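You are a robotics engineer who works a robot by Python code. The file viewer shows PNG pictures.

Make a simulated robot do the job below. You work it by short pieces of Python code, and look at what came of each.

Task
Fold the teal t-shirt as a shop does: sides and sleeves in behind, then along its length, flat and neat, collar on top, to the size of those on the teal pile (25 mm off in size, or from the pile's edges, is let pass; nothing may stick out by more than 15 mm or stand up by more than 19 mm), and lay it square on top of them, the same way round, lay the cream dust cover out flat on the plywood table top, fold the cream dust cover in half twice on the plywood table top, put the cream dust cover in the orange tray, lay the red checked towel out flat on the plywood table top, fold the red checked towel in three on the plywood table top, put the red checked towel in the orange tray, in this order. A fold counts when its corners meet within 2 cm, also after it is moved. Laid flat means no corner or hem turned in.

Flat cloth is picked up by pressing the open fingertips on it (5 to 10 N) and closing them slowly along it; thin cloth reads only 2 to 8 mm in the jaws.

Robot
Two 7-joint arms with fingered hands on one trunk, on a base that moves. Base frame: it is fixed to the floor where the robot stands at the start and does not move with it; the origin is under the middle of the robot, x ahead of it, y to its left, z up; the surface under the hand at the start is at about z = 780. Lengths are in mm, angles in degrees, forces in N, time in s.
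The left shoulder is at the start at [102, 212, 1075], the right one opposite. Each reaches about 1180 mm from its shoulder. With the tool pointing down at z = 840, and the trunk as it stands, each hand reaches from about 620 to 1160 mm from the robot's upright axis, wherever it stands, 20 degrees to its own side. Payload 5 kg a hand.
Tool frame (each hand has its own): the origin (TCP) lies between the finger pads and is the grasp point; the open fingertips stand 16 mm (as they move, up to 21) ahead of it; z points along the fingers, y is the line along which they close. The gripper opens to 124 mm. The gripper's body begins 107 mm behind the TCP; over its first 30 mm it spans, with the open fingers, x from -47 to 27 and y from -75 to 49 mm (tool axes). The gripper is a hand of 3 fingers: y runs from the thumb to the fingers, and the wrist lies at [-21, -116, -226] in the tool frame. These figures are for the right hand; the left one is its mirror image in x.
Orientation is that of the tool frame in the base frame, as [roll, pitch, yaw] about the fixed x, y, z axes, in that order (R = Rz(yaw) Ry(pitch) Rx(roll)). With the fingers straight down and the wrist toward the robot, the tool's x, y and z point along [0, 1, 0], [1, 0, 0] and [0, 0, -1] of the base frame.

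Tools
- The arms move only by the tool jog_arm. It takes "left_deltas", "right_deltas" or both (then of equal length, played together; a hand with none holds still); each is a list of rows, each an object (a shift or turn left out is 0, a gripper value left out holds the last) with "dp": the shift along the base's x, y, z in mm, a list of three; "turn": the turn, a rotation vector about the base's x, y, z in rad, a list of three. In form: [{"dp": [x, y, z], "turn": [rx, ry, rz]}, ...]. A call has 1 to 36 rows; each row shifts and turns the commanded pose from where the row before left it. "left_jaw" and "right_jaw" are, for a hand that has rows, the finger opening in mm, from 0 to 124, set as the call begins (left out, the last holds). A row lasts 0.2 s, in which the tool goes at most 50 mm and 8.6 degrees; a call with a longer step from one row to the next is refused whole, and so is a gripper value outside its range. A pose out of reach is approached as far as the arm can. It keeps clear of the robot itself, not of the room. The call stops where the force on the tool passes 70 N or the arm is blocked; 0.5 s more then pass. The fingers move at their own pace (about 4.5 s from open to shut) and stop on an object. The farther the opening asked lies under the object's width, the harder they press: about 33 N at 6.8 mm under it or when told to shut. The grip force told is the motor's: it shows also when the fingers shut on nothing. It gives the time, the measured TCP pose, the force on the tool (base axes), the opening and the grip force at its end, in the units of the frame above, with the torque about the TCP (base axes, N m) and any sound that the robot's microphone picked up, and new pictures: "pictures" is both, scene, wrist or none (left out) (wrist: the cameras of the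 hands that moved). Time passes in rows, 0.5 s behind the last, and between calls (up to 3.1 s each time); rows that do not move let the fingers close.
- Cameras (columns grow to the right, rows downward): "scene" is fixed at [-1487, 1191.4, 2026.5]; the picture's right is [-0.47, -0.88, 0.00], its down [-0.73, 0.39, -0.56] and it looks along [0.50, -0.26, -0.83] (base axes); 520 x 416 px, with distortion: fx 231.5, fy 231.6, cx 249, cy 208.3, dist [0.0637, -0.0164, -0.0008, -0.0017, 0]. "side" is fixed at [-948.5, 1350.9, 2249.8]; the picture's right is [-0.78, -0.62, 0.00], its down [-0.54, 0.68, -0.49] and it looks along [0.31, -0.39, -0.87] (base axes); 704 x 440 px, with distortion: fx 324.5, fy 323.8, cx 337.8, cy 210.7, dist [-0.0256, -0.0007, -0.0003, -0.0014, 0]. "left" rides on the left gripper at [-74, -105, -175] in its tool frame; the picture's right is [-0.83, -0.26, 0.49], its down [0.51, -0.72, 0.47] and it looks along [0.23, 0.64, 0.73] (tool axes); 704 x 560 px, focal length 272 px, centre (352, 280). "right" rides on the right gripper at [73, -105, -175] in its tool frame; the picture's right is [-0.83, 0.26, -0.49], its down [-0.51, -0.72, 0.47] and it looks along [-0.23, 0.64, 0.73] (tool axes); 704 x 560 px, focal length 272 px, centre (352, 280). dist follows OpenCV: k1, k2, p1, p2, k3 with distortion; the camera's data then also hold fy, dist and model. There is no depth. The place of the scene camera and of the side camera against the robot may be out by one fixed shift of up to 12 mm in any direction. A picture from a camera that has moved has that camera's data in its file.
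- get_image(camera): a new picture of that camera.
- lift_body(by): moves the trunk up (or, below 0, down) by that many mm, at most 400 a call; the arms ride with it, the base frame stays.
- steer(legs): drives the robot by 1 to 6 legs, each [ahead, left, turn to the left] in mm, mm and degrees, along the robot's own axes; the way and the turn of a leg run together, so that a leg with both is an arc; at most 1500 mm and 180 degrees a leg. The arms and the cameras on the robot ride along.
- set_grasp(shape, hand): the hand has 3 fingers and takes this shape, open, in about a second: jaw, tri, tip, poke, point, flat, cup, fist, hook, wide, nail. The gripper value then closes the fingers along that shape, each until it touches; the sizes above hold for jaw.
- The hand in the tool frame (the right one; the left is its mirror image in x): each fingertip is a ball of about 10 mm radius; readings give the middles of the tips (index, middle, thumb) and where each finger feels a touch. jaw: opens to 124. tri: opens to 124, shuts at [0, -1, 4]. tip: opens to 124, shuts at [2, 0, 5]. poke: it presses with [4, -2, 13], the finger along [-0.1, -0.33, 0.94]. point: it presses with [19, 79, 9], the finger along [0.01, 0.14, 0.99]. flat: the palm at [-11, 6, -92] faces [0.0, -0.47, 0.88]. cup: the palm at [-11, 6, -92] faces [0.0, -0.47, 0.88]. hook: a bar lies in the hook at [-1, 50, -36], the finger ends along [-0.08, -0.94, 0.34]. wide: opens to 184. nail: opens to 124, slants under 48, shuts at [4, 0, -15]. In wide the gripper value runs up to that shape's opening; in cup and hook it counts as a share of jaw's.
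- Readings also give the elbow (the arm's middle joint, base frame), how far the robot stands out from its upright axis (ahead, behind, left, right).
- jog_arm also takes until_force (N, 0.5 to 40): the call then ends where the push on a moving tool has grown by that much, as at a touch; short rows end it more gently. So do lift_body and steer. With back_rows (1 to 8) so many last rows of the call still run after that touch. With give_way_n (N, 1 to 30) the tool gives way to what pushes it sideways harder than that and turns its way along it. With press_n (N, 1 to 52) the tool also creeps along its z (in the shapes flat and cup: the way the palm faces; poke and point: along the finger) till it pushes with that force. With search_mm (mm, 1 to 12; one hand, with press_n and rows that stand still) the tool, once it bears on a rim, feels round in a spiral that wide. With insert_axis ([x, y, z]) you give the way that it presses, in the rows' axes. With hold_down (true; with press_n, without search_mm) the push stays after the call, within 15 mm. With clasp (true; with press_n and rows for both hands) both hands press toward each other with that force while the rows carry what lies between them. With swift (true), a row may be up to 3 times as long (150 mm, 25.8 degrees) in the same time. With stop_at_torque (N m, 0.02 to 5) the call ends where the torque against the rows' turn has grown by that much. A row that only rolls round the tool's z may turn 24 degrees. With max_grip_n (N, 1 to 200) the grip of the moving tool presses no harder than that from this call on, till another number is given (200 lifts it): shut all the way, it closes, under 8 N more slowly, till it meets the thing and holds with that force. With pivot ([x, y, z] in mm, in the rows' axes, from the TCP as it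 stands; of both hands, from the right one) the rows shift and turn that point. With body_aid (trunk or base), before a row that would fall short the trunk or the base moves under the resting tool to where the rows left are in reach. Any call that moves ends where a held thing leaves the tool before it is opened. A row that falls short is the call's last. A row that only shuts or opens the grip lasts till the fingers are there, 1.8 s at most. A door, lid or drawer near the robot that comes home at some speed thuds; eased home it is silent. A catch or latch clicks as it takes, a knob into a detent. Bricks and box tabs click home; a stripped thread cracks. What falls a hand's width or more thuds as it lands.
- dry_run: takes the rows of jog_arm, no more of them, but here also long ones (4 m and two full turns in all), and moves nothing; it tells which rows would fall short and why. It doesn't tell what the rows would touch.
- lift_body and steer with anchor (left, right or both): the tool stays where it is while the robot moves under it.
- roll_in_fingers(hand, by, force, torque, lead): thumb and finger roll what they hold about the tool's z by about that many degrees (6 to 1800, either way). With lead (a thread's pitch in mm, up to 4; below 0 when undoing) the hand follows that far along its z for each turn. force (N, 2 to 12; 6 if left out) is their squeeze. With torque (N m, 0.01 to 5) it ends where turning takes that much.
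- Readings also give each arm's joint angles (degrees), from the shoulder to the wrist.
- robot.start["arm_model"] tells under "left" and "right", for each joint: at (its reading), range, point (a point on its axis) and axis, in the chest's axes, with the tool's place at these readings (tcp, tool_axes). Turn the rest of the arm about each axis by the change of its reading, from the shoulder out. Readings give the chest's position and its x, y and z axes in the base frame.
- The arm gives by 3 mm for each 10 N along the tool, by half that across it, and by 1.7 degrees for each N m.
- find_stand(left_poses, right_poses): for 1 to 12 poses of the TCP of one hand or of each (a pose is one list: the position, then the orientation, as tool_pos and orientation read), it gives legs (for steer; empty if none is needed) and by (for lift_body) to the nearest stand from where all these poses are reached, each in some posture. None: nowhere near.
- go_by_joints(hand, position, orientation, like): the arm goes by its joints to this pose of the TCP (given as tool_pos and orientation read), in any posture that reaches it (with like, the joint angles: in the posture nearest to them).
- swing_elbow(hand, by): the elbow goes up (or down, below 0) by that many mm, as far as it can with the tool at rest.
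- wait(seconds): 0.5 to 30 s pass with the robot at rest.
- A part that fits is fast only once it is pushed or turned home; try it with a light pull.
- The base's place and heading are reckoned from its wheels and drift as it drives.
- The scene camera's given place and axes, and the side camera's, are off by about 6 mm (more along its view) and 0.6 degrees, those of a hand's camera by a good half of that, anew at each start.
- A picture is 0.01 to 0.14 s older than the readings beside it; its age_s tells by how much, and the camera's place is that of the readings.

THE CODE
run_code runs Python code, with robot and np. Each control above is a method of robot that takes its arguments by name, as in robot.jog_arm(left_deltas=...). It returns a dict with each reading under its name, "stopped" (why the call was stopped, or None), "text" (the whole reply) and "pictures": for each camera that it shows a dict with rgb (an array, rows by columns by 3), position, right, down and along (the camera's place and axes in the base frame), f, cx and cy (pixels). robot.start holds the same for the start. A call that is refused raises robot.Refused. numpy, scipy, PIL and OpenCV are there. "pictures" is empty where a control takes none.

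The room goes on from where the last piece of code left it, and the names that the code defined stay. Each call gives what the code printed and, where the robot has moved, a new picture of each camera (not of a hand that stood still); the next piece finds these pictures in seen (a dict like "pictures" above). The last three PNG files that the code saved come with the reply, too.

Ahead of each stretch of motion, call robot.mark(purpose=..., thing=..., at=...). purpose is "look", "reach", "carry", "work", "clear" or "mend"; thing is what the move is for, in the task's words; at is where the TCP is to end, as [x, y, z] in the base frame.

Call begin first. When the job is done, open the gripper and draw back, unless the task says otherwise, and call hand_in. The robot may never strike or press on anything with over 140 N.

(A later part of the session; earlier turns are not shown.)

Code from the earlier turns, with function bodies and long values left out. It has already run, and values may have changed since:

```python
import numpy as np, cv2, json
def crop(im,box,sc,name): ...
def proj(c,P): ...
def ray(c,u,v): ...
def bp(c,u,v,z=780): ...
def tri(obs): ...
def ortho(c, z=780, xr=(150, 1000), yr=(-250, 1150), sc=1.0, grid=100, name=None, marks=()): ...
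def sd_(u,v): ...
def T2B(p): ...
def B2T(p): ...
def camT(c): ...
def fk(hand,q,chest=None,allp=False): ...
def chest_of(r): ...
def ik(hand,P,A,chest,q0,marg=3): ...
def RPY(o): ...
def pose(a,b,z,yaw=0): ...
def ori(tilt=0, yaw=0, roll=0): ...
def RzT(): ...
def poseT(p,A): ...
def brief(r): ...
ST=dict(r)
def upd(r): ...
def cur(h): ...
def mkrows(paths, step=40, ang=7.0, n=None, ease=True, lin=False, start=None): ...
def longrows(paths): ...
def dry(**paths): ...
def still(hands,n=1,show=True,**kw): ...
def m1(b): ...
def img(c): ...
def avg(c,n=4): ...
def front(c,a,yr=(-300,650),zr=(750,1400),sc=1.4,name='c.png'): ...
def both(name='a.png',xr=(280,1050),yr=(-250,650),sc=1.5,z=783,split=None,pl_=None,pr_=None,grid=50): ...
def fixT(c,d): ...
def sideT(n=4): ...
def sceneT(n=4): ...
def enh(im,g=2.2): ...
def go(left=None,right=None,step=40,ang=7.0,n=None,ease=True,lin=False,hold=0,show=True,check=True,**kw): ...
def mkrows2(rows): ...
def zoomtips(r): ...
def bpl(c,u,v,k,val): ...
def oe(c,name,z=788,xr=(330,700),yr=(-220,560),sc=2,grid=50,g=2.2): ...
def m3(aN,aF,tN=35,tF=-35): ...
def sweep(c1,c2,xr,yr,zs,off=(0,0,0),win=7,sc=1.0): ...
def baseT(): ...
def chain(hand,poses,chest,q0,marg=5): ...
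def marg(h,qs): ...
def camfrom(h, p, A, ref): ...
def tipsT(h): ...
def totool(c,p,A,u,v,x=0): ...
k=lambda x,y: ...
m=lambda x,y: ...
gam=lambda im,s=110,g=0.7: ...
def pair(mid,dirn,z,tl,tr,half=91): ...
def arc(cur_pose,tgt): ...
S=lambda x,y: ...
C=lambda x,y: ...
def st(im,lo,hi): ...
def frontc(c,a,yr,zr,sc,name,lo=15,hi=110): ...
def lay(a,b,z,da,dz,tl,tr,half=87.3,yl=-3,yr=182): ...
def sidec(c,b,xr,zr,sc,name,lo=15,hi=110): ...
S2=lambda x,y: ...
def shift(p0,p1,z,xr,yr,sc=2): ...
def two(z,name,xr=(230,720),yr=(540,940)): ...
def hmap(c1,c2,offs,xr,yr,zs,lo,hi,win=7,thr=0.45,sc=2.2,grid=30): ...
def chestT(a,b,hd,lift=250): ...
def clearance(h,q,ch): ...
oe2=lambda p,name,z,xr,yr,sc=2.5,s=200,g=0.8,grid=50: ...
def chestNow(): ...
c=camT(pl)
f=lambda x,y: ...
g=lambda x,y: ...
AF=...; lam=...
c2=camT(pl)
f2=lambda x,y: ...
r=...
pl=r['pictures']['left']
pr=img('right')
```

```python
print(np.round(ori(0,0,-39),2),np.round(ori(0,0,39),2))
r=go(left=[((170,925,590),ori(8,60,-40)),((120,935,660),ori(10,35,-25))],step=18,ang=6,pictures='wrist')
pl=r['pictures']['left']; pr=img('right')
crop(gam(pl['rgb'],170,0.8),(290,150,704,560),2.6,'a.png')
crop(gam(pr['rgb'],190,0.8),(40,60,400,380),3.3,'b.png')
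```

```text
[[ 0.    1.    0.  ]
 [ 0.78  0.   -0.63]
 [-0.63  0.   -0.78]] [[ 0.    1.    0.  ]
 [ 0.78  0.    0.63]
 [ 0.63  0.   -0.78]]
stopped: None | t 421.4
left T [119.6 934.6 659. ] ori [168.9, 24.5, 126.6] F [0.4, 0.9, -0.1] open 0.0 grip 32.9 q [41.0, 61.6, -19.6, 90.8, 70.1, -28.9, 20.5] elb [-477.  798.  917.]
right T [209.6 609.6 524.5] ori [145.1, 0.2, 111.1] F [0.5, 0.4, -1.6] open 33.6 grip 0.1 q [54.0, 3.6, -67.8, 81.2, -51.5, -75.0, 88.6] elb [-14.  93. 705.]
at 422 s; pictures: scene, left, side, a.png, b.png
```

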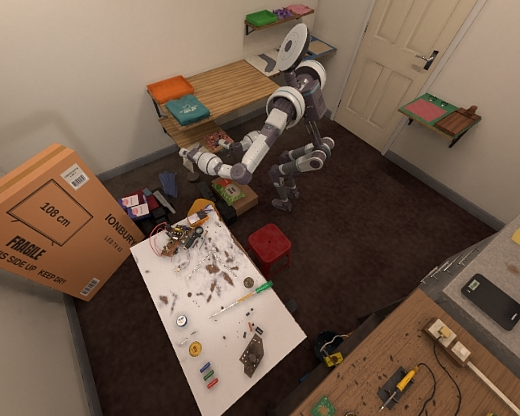

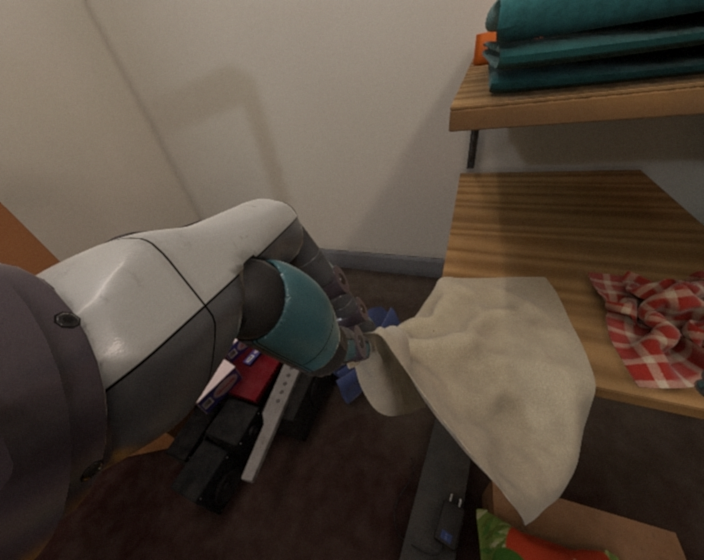

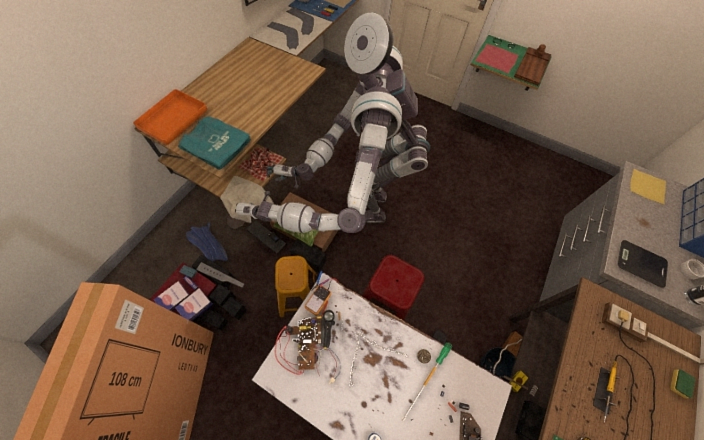

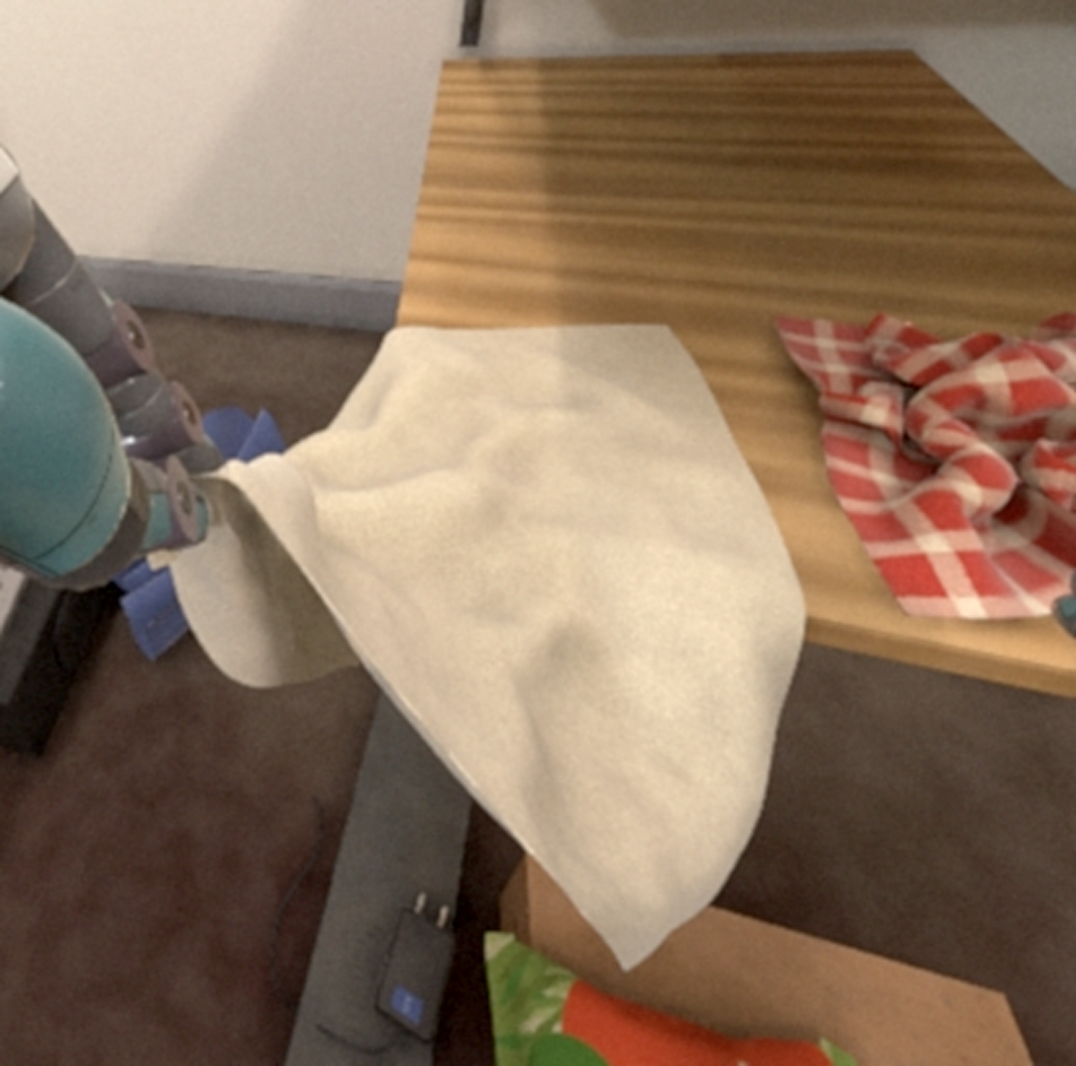

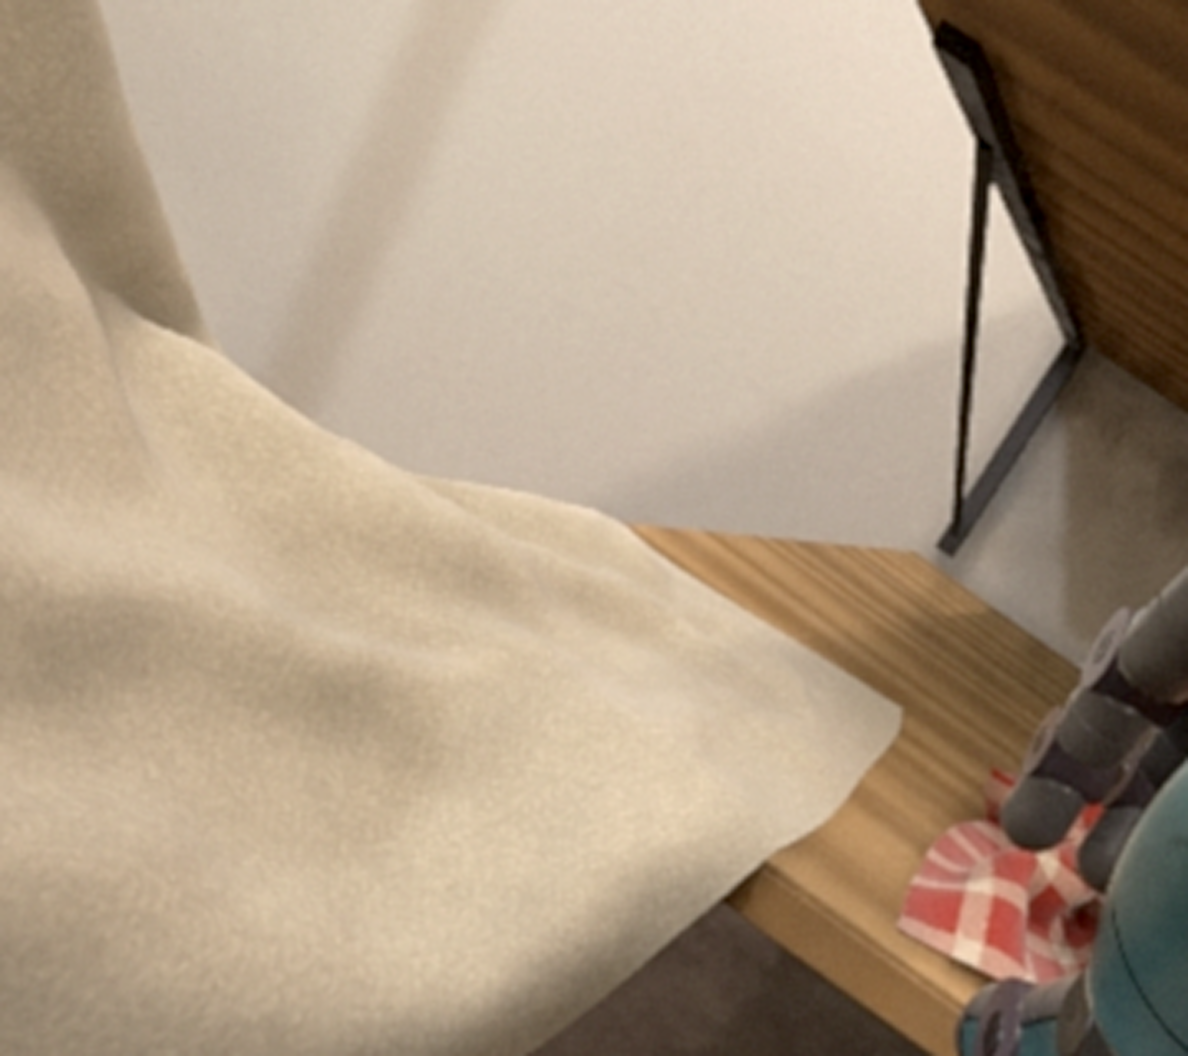

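```python
from PIL import Image
pl=img('left'); pr=img('right'); s=sideT(); sc_=sceneT()
print(type(pl), pl.keys() if hasattr(pl,'keys') else None)
print(type(s), s.keys() if hasattr(s,'keys') else None)
print(cur('left'), cur('right'), baseT())
Image.fromarray(np.asarray(pl['rgb']).astype(np.uint8)).resize((1408,1120),Image.BICUBIC).save('l.png')
Image.fromarray(np.asarray(pr['rgb']).astype(np.uint8)).resize((1408,1120),Image.BICUBIC).save('r.png')
Image.fromarray(np.clip(np.asarray(s['rgb']),0,255).astype(np.uint8)).resize((1408,880),Image.BICUBIC).save('s.png')
```

```text
<class 'dict'> dict_keys(['position', 'right', 'down', 'along', 'f', 'cx', 'cy', 'age_s', 'rgb'])
<class 'dict'> dict_keys(['position', 'right', 'down', 'along', 'f', 'cx', 'cy', 'fy', 'dist', 'model', 'age_s', 'rgb'])
(array([119.58225805, 934.62194686, 659.        ]), array([[-0.4591006 ,  0.80696347,  0.37153278],
       [ 0.78565651,  0.56402065, -0.2542136 ],
       [-0.41469324,  0.17518753, -0.89293832]])) (array([209.55798735, 609.5856133 , 524.5       ]), array([[-0.2554442 ,  0.79243185,  0.55389532],
       [ 0.9668175 ,  0.21143522,  0.14338435],
       [-0.00349065,  0.57214239, -0.82014688]])) (np.float64(-350.6118893656884), np.float64(161.3485451915272), 25.4)
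at 429 s; pictures: l.png, r.png, s.png
```

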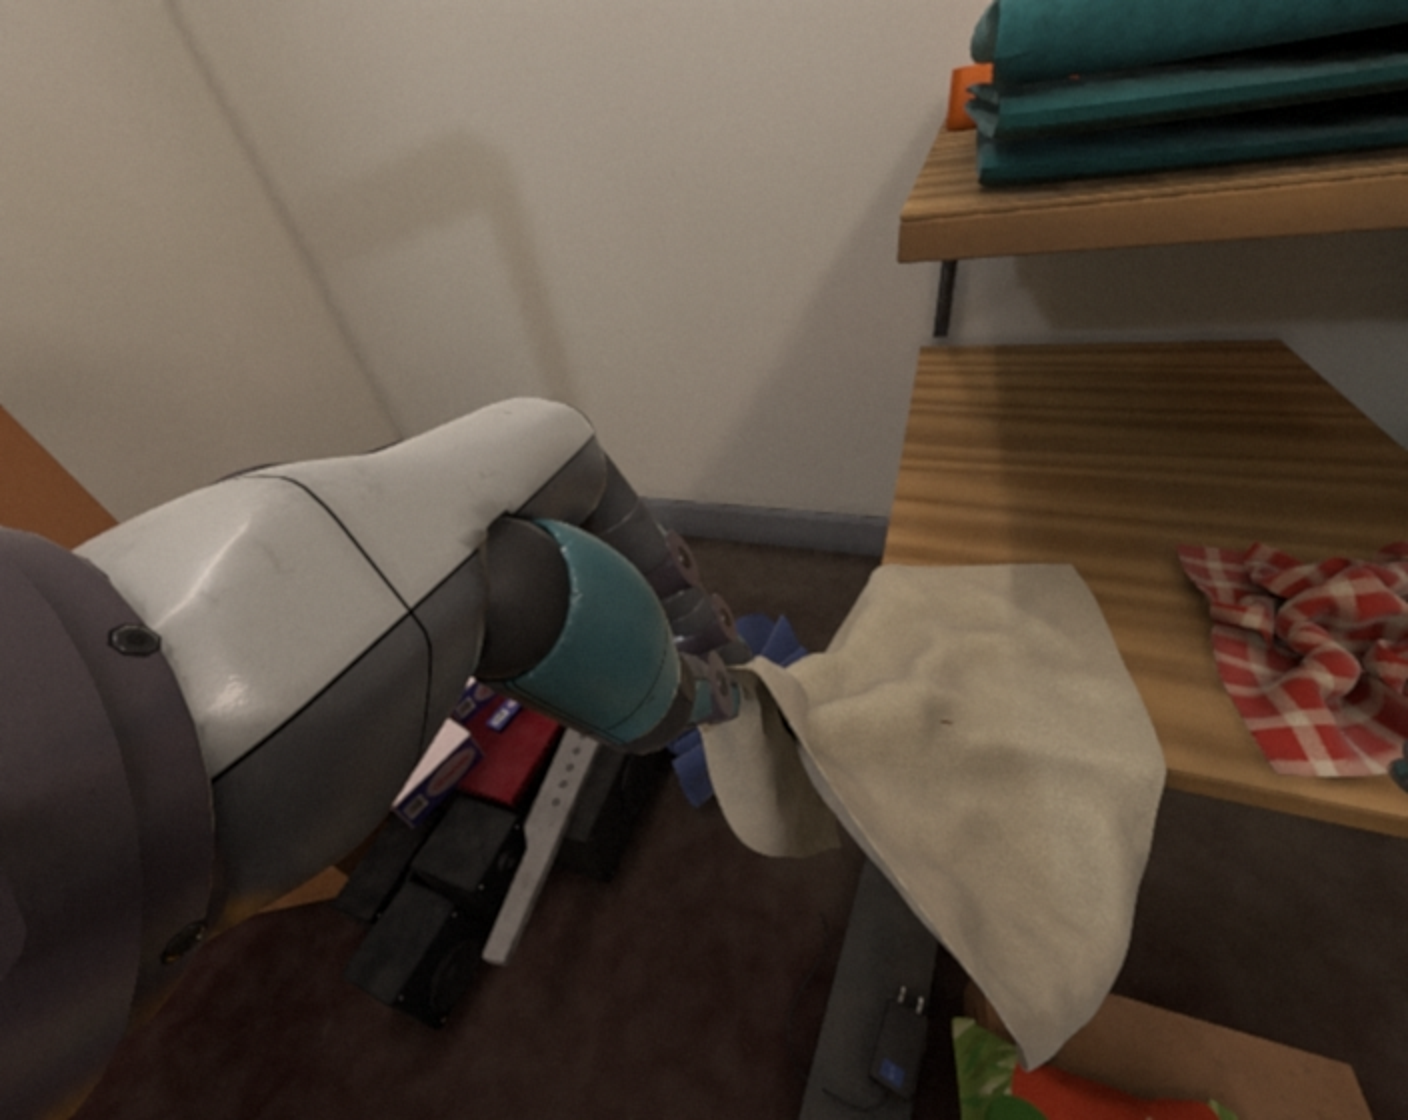

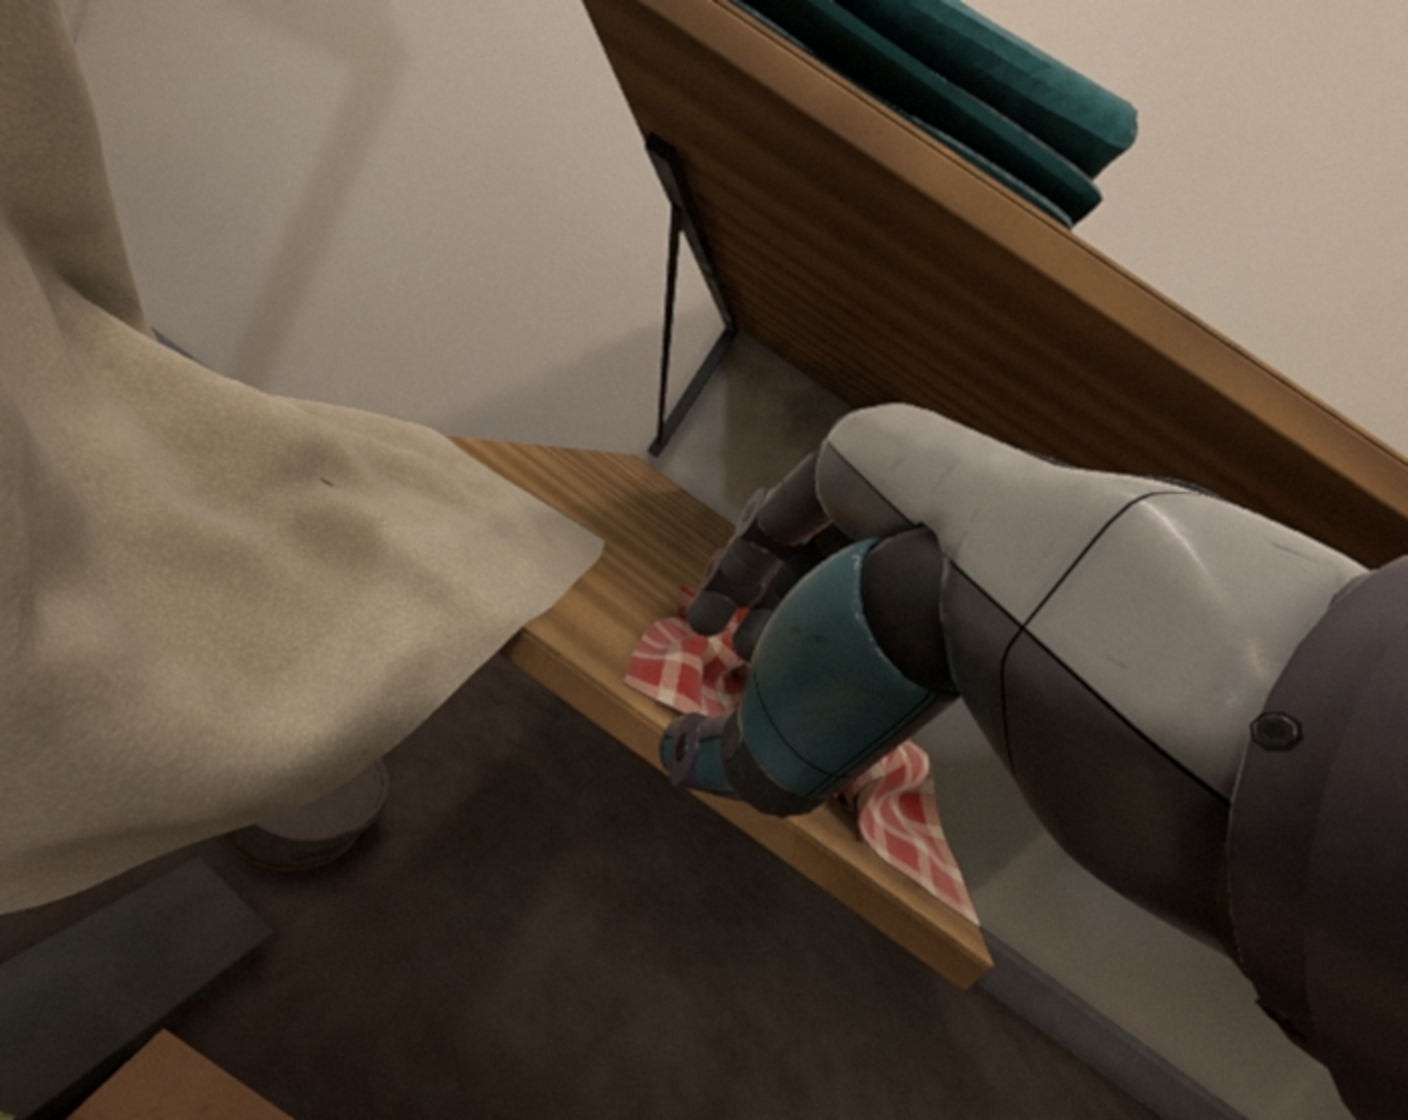

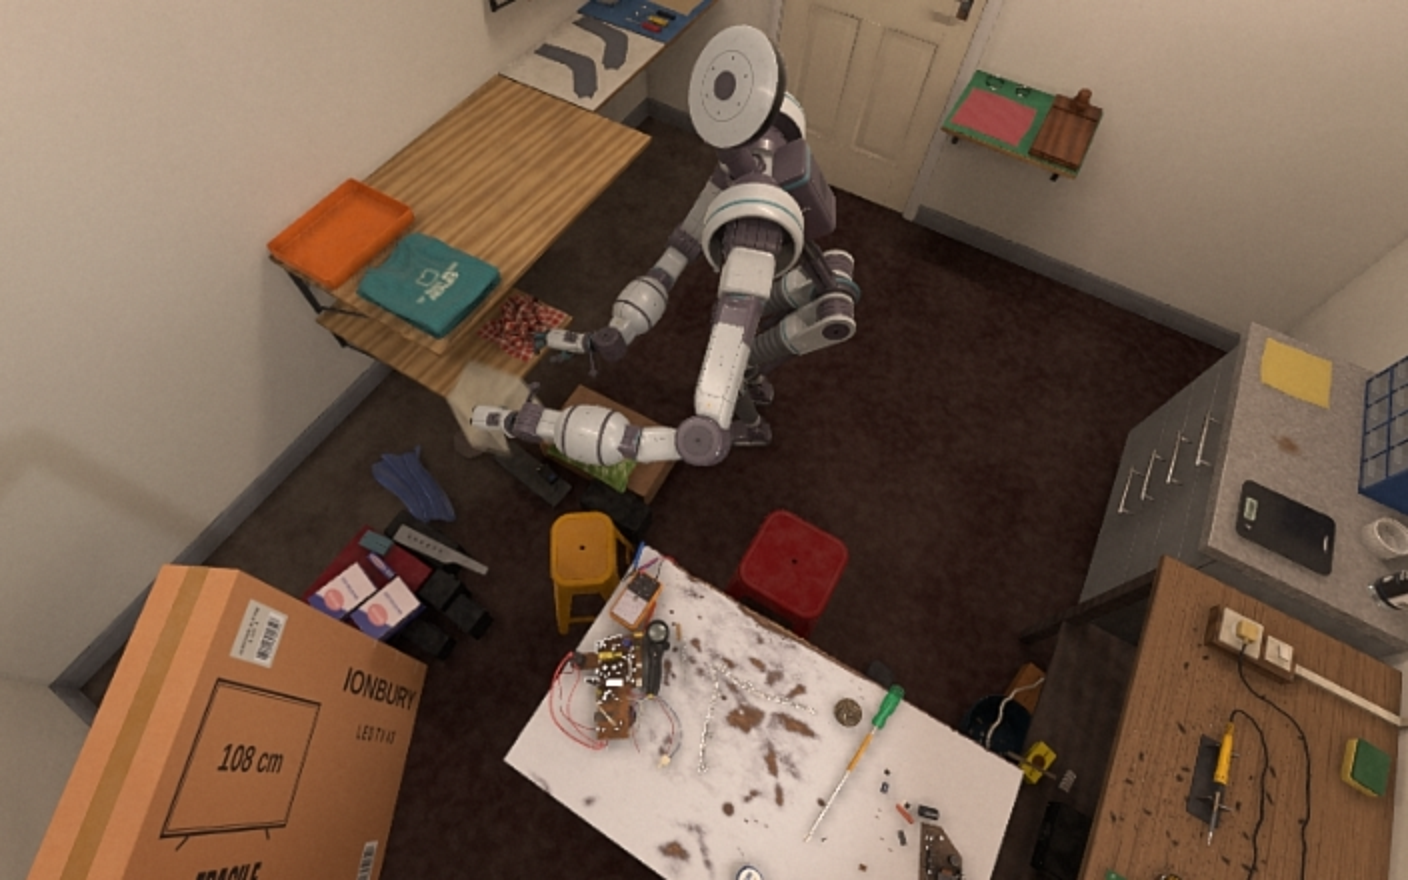

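```python
print(pl['position'], pr['position'], s['position'], sc_['position'])
print(tri([(pl,1073/2,565/2),(pr,603/2,545/2)]))
print(tri([(pl,946/2,721/2),(pr,327/2,482/2)]))
print(ray(pl,516,534))
from PIL import ImageDraw
def epi(cam,pts,box,sc,name,g=None):
    im=np.clip(np.asarray(cam['rgb']),0,255).astype(np.uint8)
    I=Image.fromarray(im).crop(box).resize((int((box[2]-box[0])*sc),int((box[3]-box[1])*sc)),Image.BICUBIC)
    d=ImageDraw.Draw(I)
    for lab,P in pts:
        u,v=proj(cam,np.array(P,float))
        x,y=(u+0.5-box[0])*sc,(v+0.5-box[1])*sc
        d.ellipse([x-3,y-3,x+3,y+3],outline=(0,255,0)); d.text((x+5,y-5),str(lab),fill=(255,255,0))
    I.save(name)
pts=[(z,bp(pl,516,534,z)) for z in range(250,560,50)]
for p in pts: print(p)
u,v=proj(s,pts[3][1]); print(u,v)
epi(s,pts,(int(u)-60,int(v)-50,int(u)+60,int(v)+50),9,'a.png')
u,v=proj(sc_,pts[3][1]); print(u,v)
epi(sc_,pts,(int(u)-50,int(v)-40,int(u)+50,int(v)+40),10,'b.png')
```

```text
[-90.8 857.  827.7] [-59.6 630.6 607.4] [-812.4324893  1431.81387536 2249.8       ] [-1372.28248253  1347.38000292  2026.5       ]
(array([387.4856585 , 770.79204368, 454.77190026]), [array([ 0.9, -0.6]), array([-1. ,  0.2])])
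(array([172.38194648, 848.34611744, 462.52025261]), [array([ 1. , -1.2]), array([-2.7,  0.4])])
[ 0.22383035 -0.19040871 -0.95584753]
(250, array([ 44.47972592, 741.91981185, 250.        ]))
(300, array([ 32.77125042, 751.88001508, 300.        ]))
(350, array([ 21.06277492, 761.84021832, 350.        ]))
(400, array([  9.35429942, 771.80042155, 400.        ]))
(450, array([ -2.35417608, 781.76062478, 450.        ]))
(500, array([-14.06265158, 791.72082801, 500.        ]))
(550, array([-25.77112708, 801.68103125, 550.        ]))
285.1347983453391 217.5223883092273
216.99831143574562 176.1960765148662
at 429 s; pictures: a.png, b.png
```

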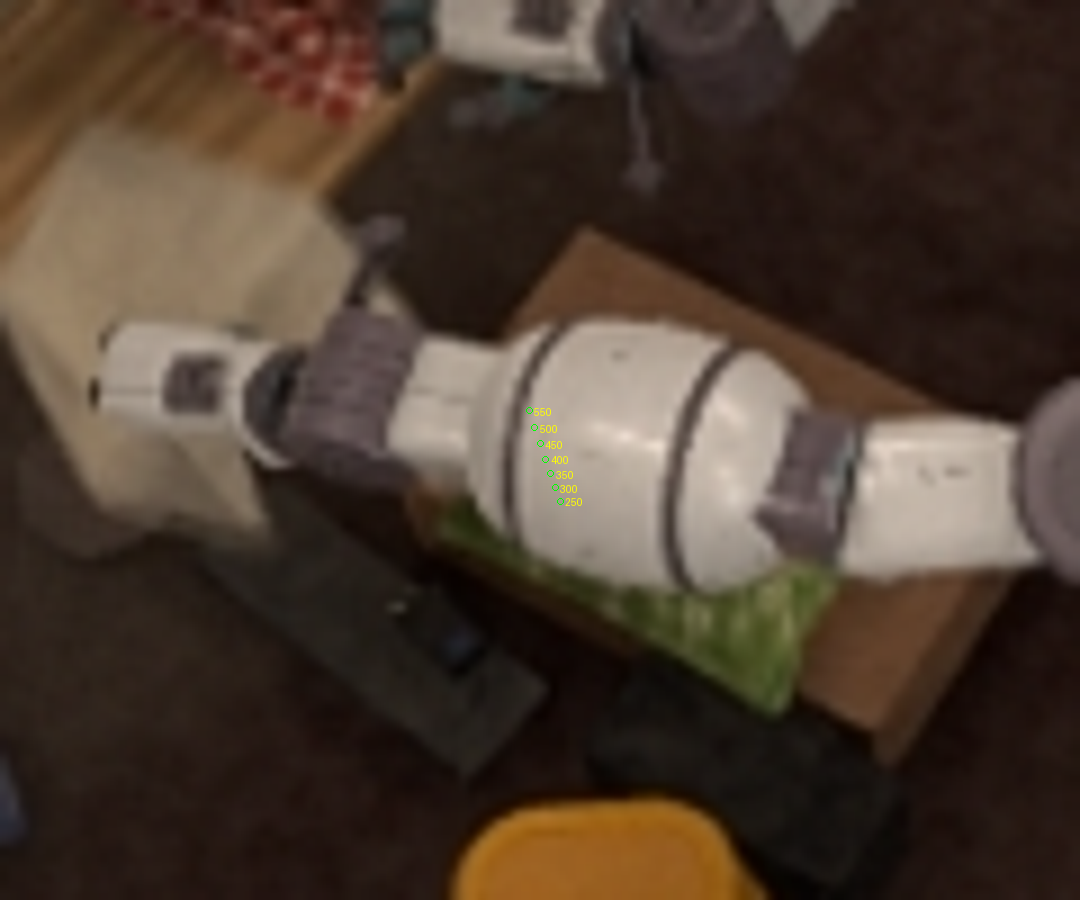

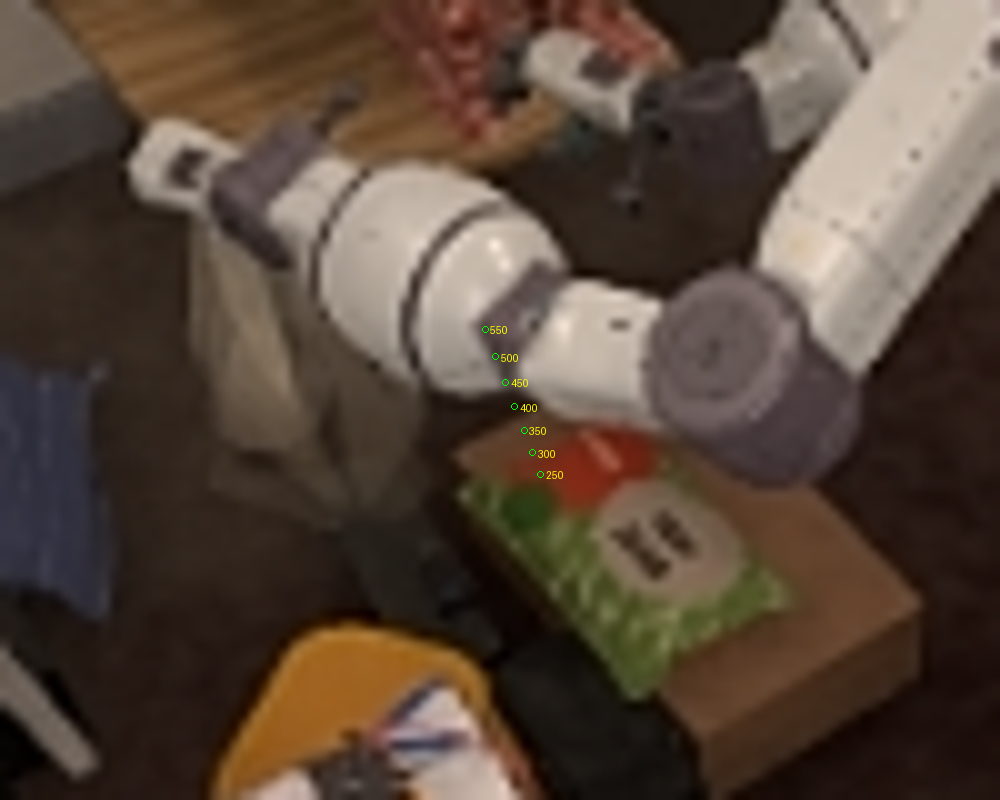

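```python
L=camT(pl); Rr=camT(pr)
print(L['position'],Rr['position'])
print(tri([(L,1073/2,565/2),(Rr,603/2,545/2)]))
print(tri([(L,946/2,721/2),(Rr,327/2,482/2)]))
pts=[(z,bp(L,516,534,z)) for z in range(200,560,50)]
for p in pts: print(p, proj(Rr,p[1]))
u,v=proj(s,pts[3][1]); print(u,v)
epi(s,pts,(int(u)-60,int(v)-50,int(u)+60,int(v)+50),9,'a.png')
u,v=proj(sc_,pts[3][1]); print(u,v)
epi(sc_,pts,(int(u)-50,int(v)-40,int(u)+50,int(v)+40),10,'b.png')
```

```text
[  3.79064985 861.78841427 827.7       ] [  9.95838363 633.33194345 607.4       ]
(array([469.72794925, 723.6167244 , 454.77190026]), [array([ 0.9, -0.6]), array([-1. ,  0.2])])
(array([264.43360099, 824.3067033 , 462.52025261]), [array([ 1. , -1.2]), array([-2.7,  0.4])])
(200, array([136.16996176, 721.37349836, 200.        ])) [  1.9990572  593.31638023]
(250, array([125.62517031, 732.55837298, 250.        ])) [-12.65400133 566.30462298]
(300, array([115.08037886, 743.74324759, 300.        ])) [-30.92646079 532.62078568]
(350, array([104.5355874 , 754.92812221, 350.        ])) [-54.34830226 489.44446896]
(400, array([ 93.99079595, 766.11299682, 400.        ])) [-85.45327456 432.10490674]
(450, array([ 83.44600449, 777.29787144, 450.        ])) [-128.76356876  352.26579663]
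(500, array([ 72.90121304, 788.48274605, 500.        ])) [-193.2165515   233.45180837]
(550, array([ 62.35642159, 799.66762066, 550.        ])) [-299.29302378   37.90820129]
276.3314168655385 212.51544344289275
214.21169267072398 172.84965074597034
at 429 s; pictures: a.png, b.png
```

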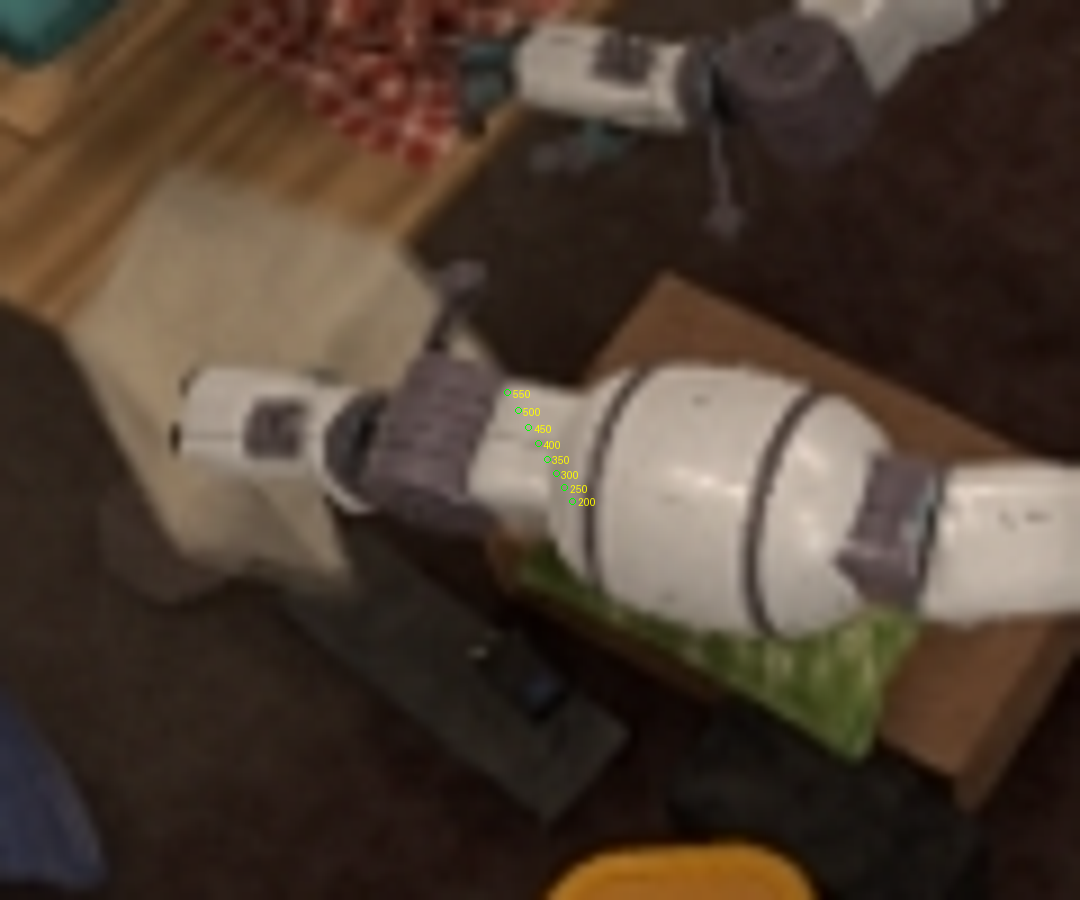

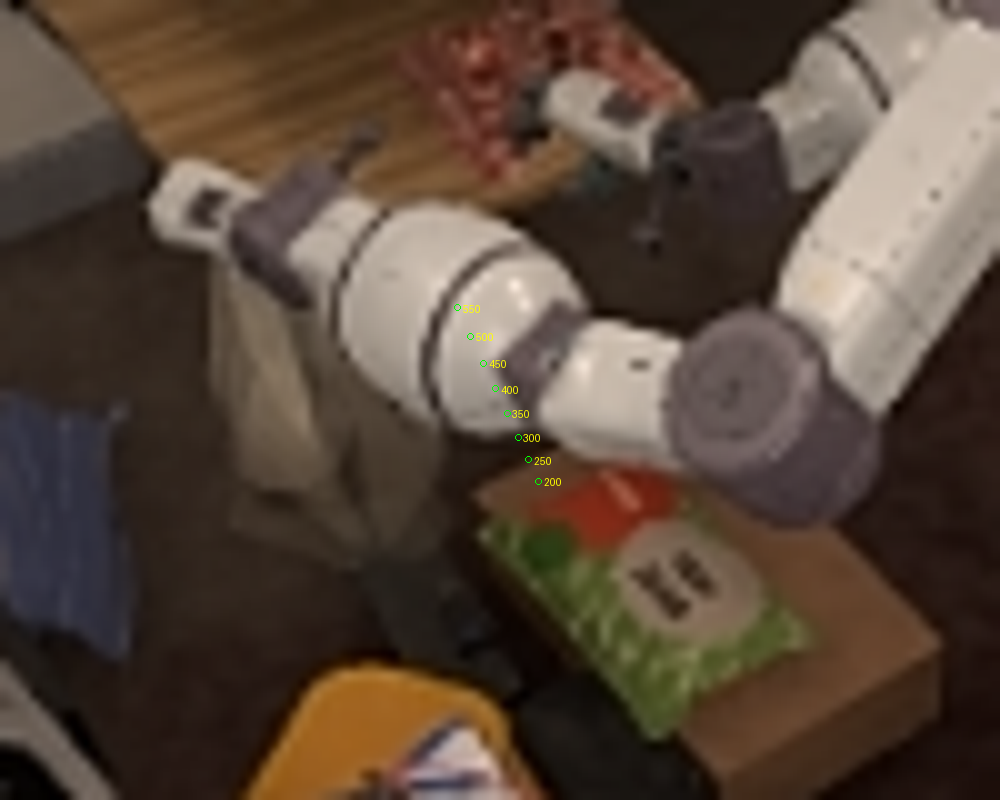

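```python
p,A=cur('left')
robot.mark(purpose='carry',thing='cream dust cover',at=[float(x) for x in T2B(p+np.array([0,0,180.]))])
r=upd(robot.lift_body(by=180)); brief(r)
print(chestNow())
print(dry(left=[(np.array([140,520,1180.]),ori(10,35,0))],right=[(np.array([90,250,880.]),ori(0,-15,65))]))
```

```text
stopped: None | t 432.0
left T [119.4 935.2 838.3] ori [168.7, 24.3, 126.5] F [0.4, 1.1, 0.4] open 0.0 grip 33.0 q [30.9, 53.2, -17.3, 83.1, 69.4, -35.2, 12.5] elb [-468.  760. 1058.]
right T [209.  609.9 704. ] ori [144.9, 0.2, 111.3] F [0.5, 1.1, -0.9] open 33.6 grip 0.1 q [26.3, -8.7, -41.9, 74.2, -69.4, -54.2, 79.7] elb [-168.  124.  878.]
(array([-331.4063213 ,  174.92301222, 1341.1       ]), array([[ 8.67692964e-01, -4.27794359e-01,  2.53333921e-01],
       [ 4.10563723e-01,  9.03902426e-01,  1.20327238e-01],
       [-2.80400000e-01, -4.00000000e-04,  9.59900000e-01]]))
every row is in reach
left fingertips at the last pose, as now bent (base frame): [[91.0, 528.0, 1177.0], [77.0, 542.0, 1178.0], [76.0, 527.0, 1176.0]]
right fingertips at the last pose, as now bent (base frame): [[91.0, 263.0, 887.0], [90.0, 252.0, 865.0], [36.0, 266.0, 879.0]]
every row is in reach
left fingertips at the last pose, as now bent (base frame): [[91.0, 528.0, 1177.0], [77.0, 542.0, 1178.0], [76.0, 527.0, 1176.0]]
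right fingertips at the last pose, as now bent (base frame): [[91.0, 263.0, 887.0], [90.0, 252.0, 865.0], [36.0, 266.0, 879.0]]
at 432 s; pictures: scene, right, left, side
```

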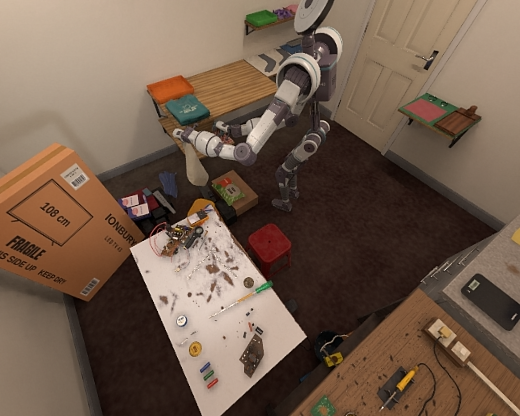

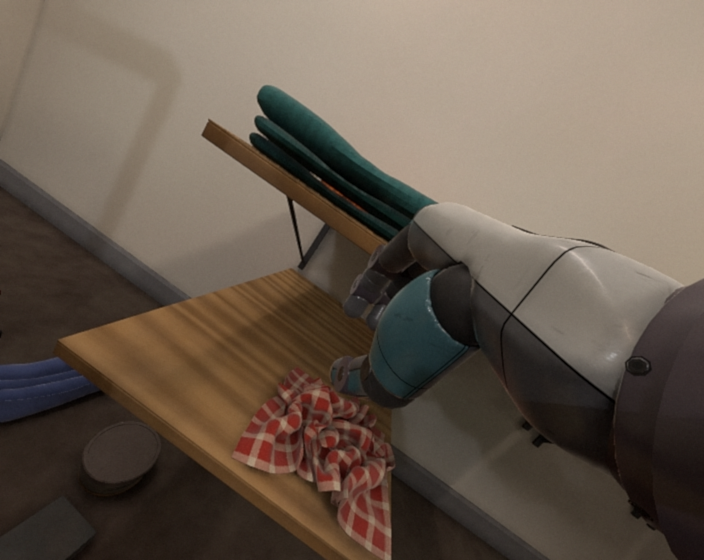

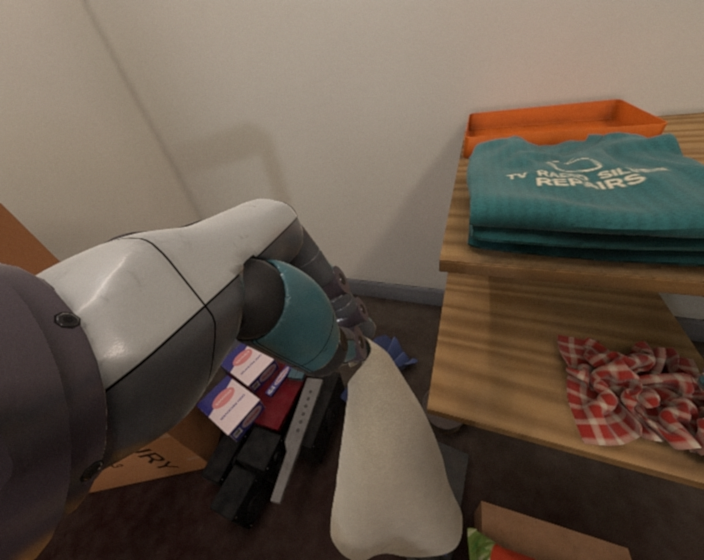

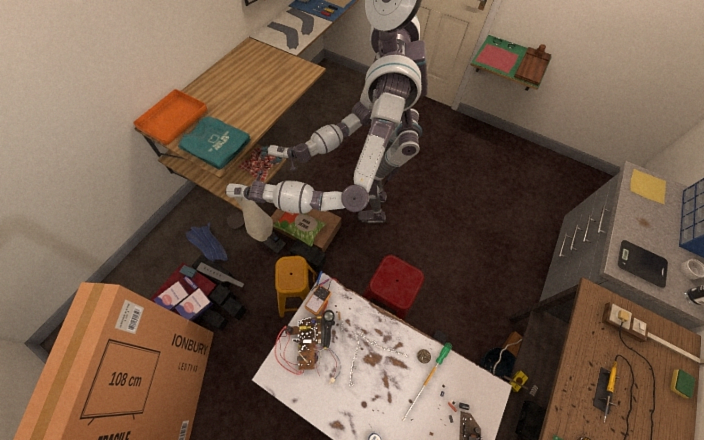

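```python
robot.mark(purpose='carry',thing='cream dust cover',at=[float(x) for x in T2B(np.array([140,520,1180.]))])
r=go(left=[(np.array([140,520,1180.]),ori(10,35,0))],right=[(np.array([90,250,880.]),ori(0,-15,65))],step=30,hold=3,right_jaw=50)
def snap():
    global pl,pr,L,Rr,s,sc_
    pl=avg('left',2) if False else img('left'); pr=img('right'); L=camT(pl); Rr=camT(pr)
def sv(p,name,sc=2,box=None):
    I=Image.fromarray(np.clip(np.asarray(p['rgb']),0,255).astype(np.uint8))
    if box: I=I.crop(box)
    I.resize((int(I.width*sc),int(I.height*sc)),Image.BICUBIC).save(name)
snap(); sv(pl,'l.png'); sv(pr,'r.png')
```

```text
stopped: None | t 438.0
left T [ 139.5  519.4 1181.4] ori [170.2, 0.0, 131.2] F [0.0, 0.8, 0.2] open 0.0 grip 32.6 q [77.5, 38.7, -50.6, 135.5, 34.8, -115.2, 72.1] elb [-204.  776. 1166.]
right T [ 91.8 249.5 881.5] ori [-179.8, -65.0, 81.3] F [1.5, 4.4, -0.7] open 47.4 grip 0.2 q [-16.8, 31.0, -19.5, 135.8, -32.4, -33.3, 123.5] elb [-303. -308.  968.]
at 439 s; pictures: scene, right, left, side, l.png, r.png
```

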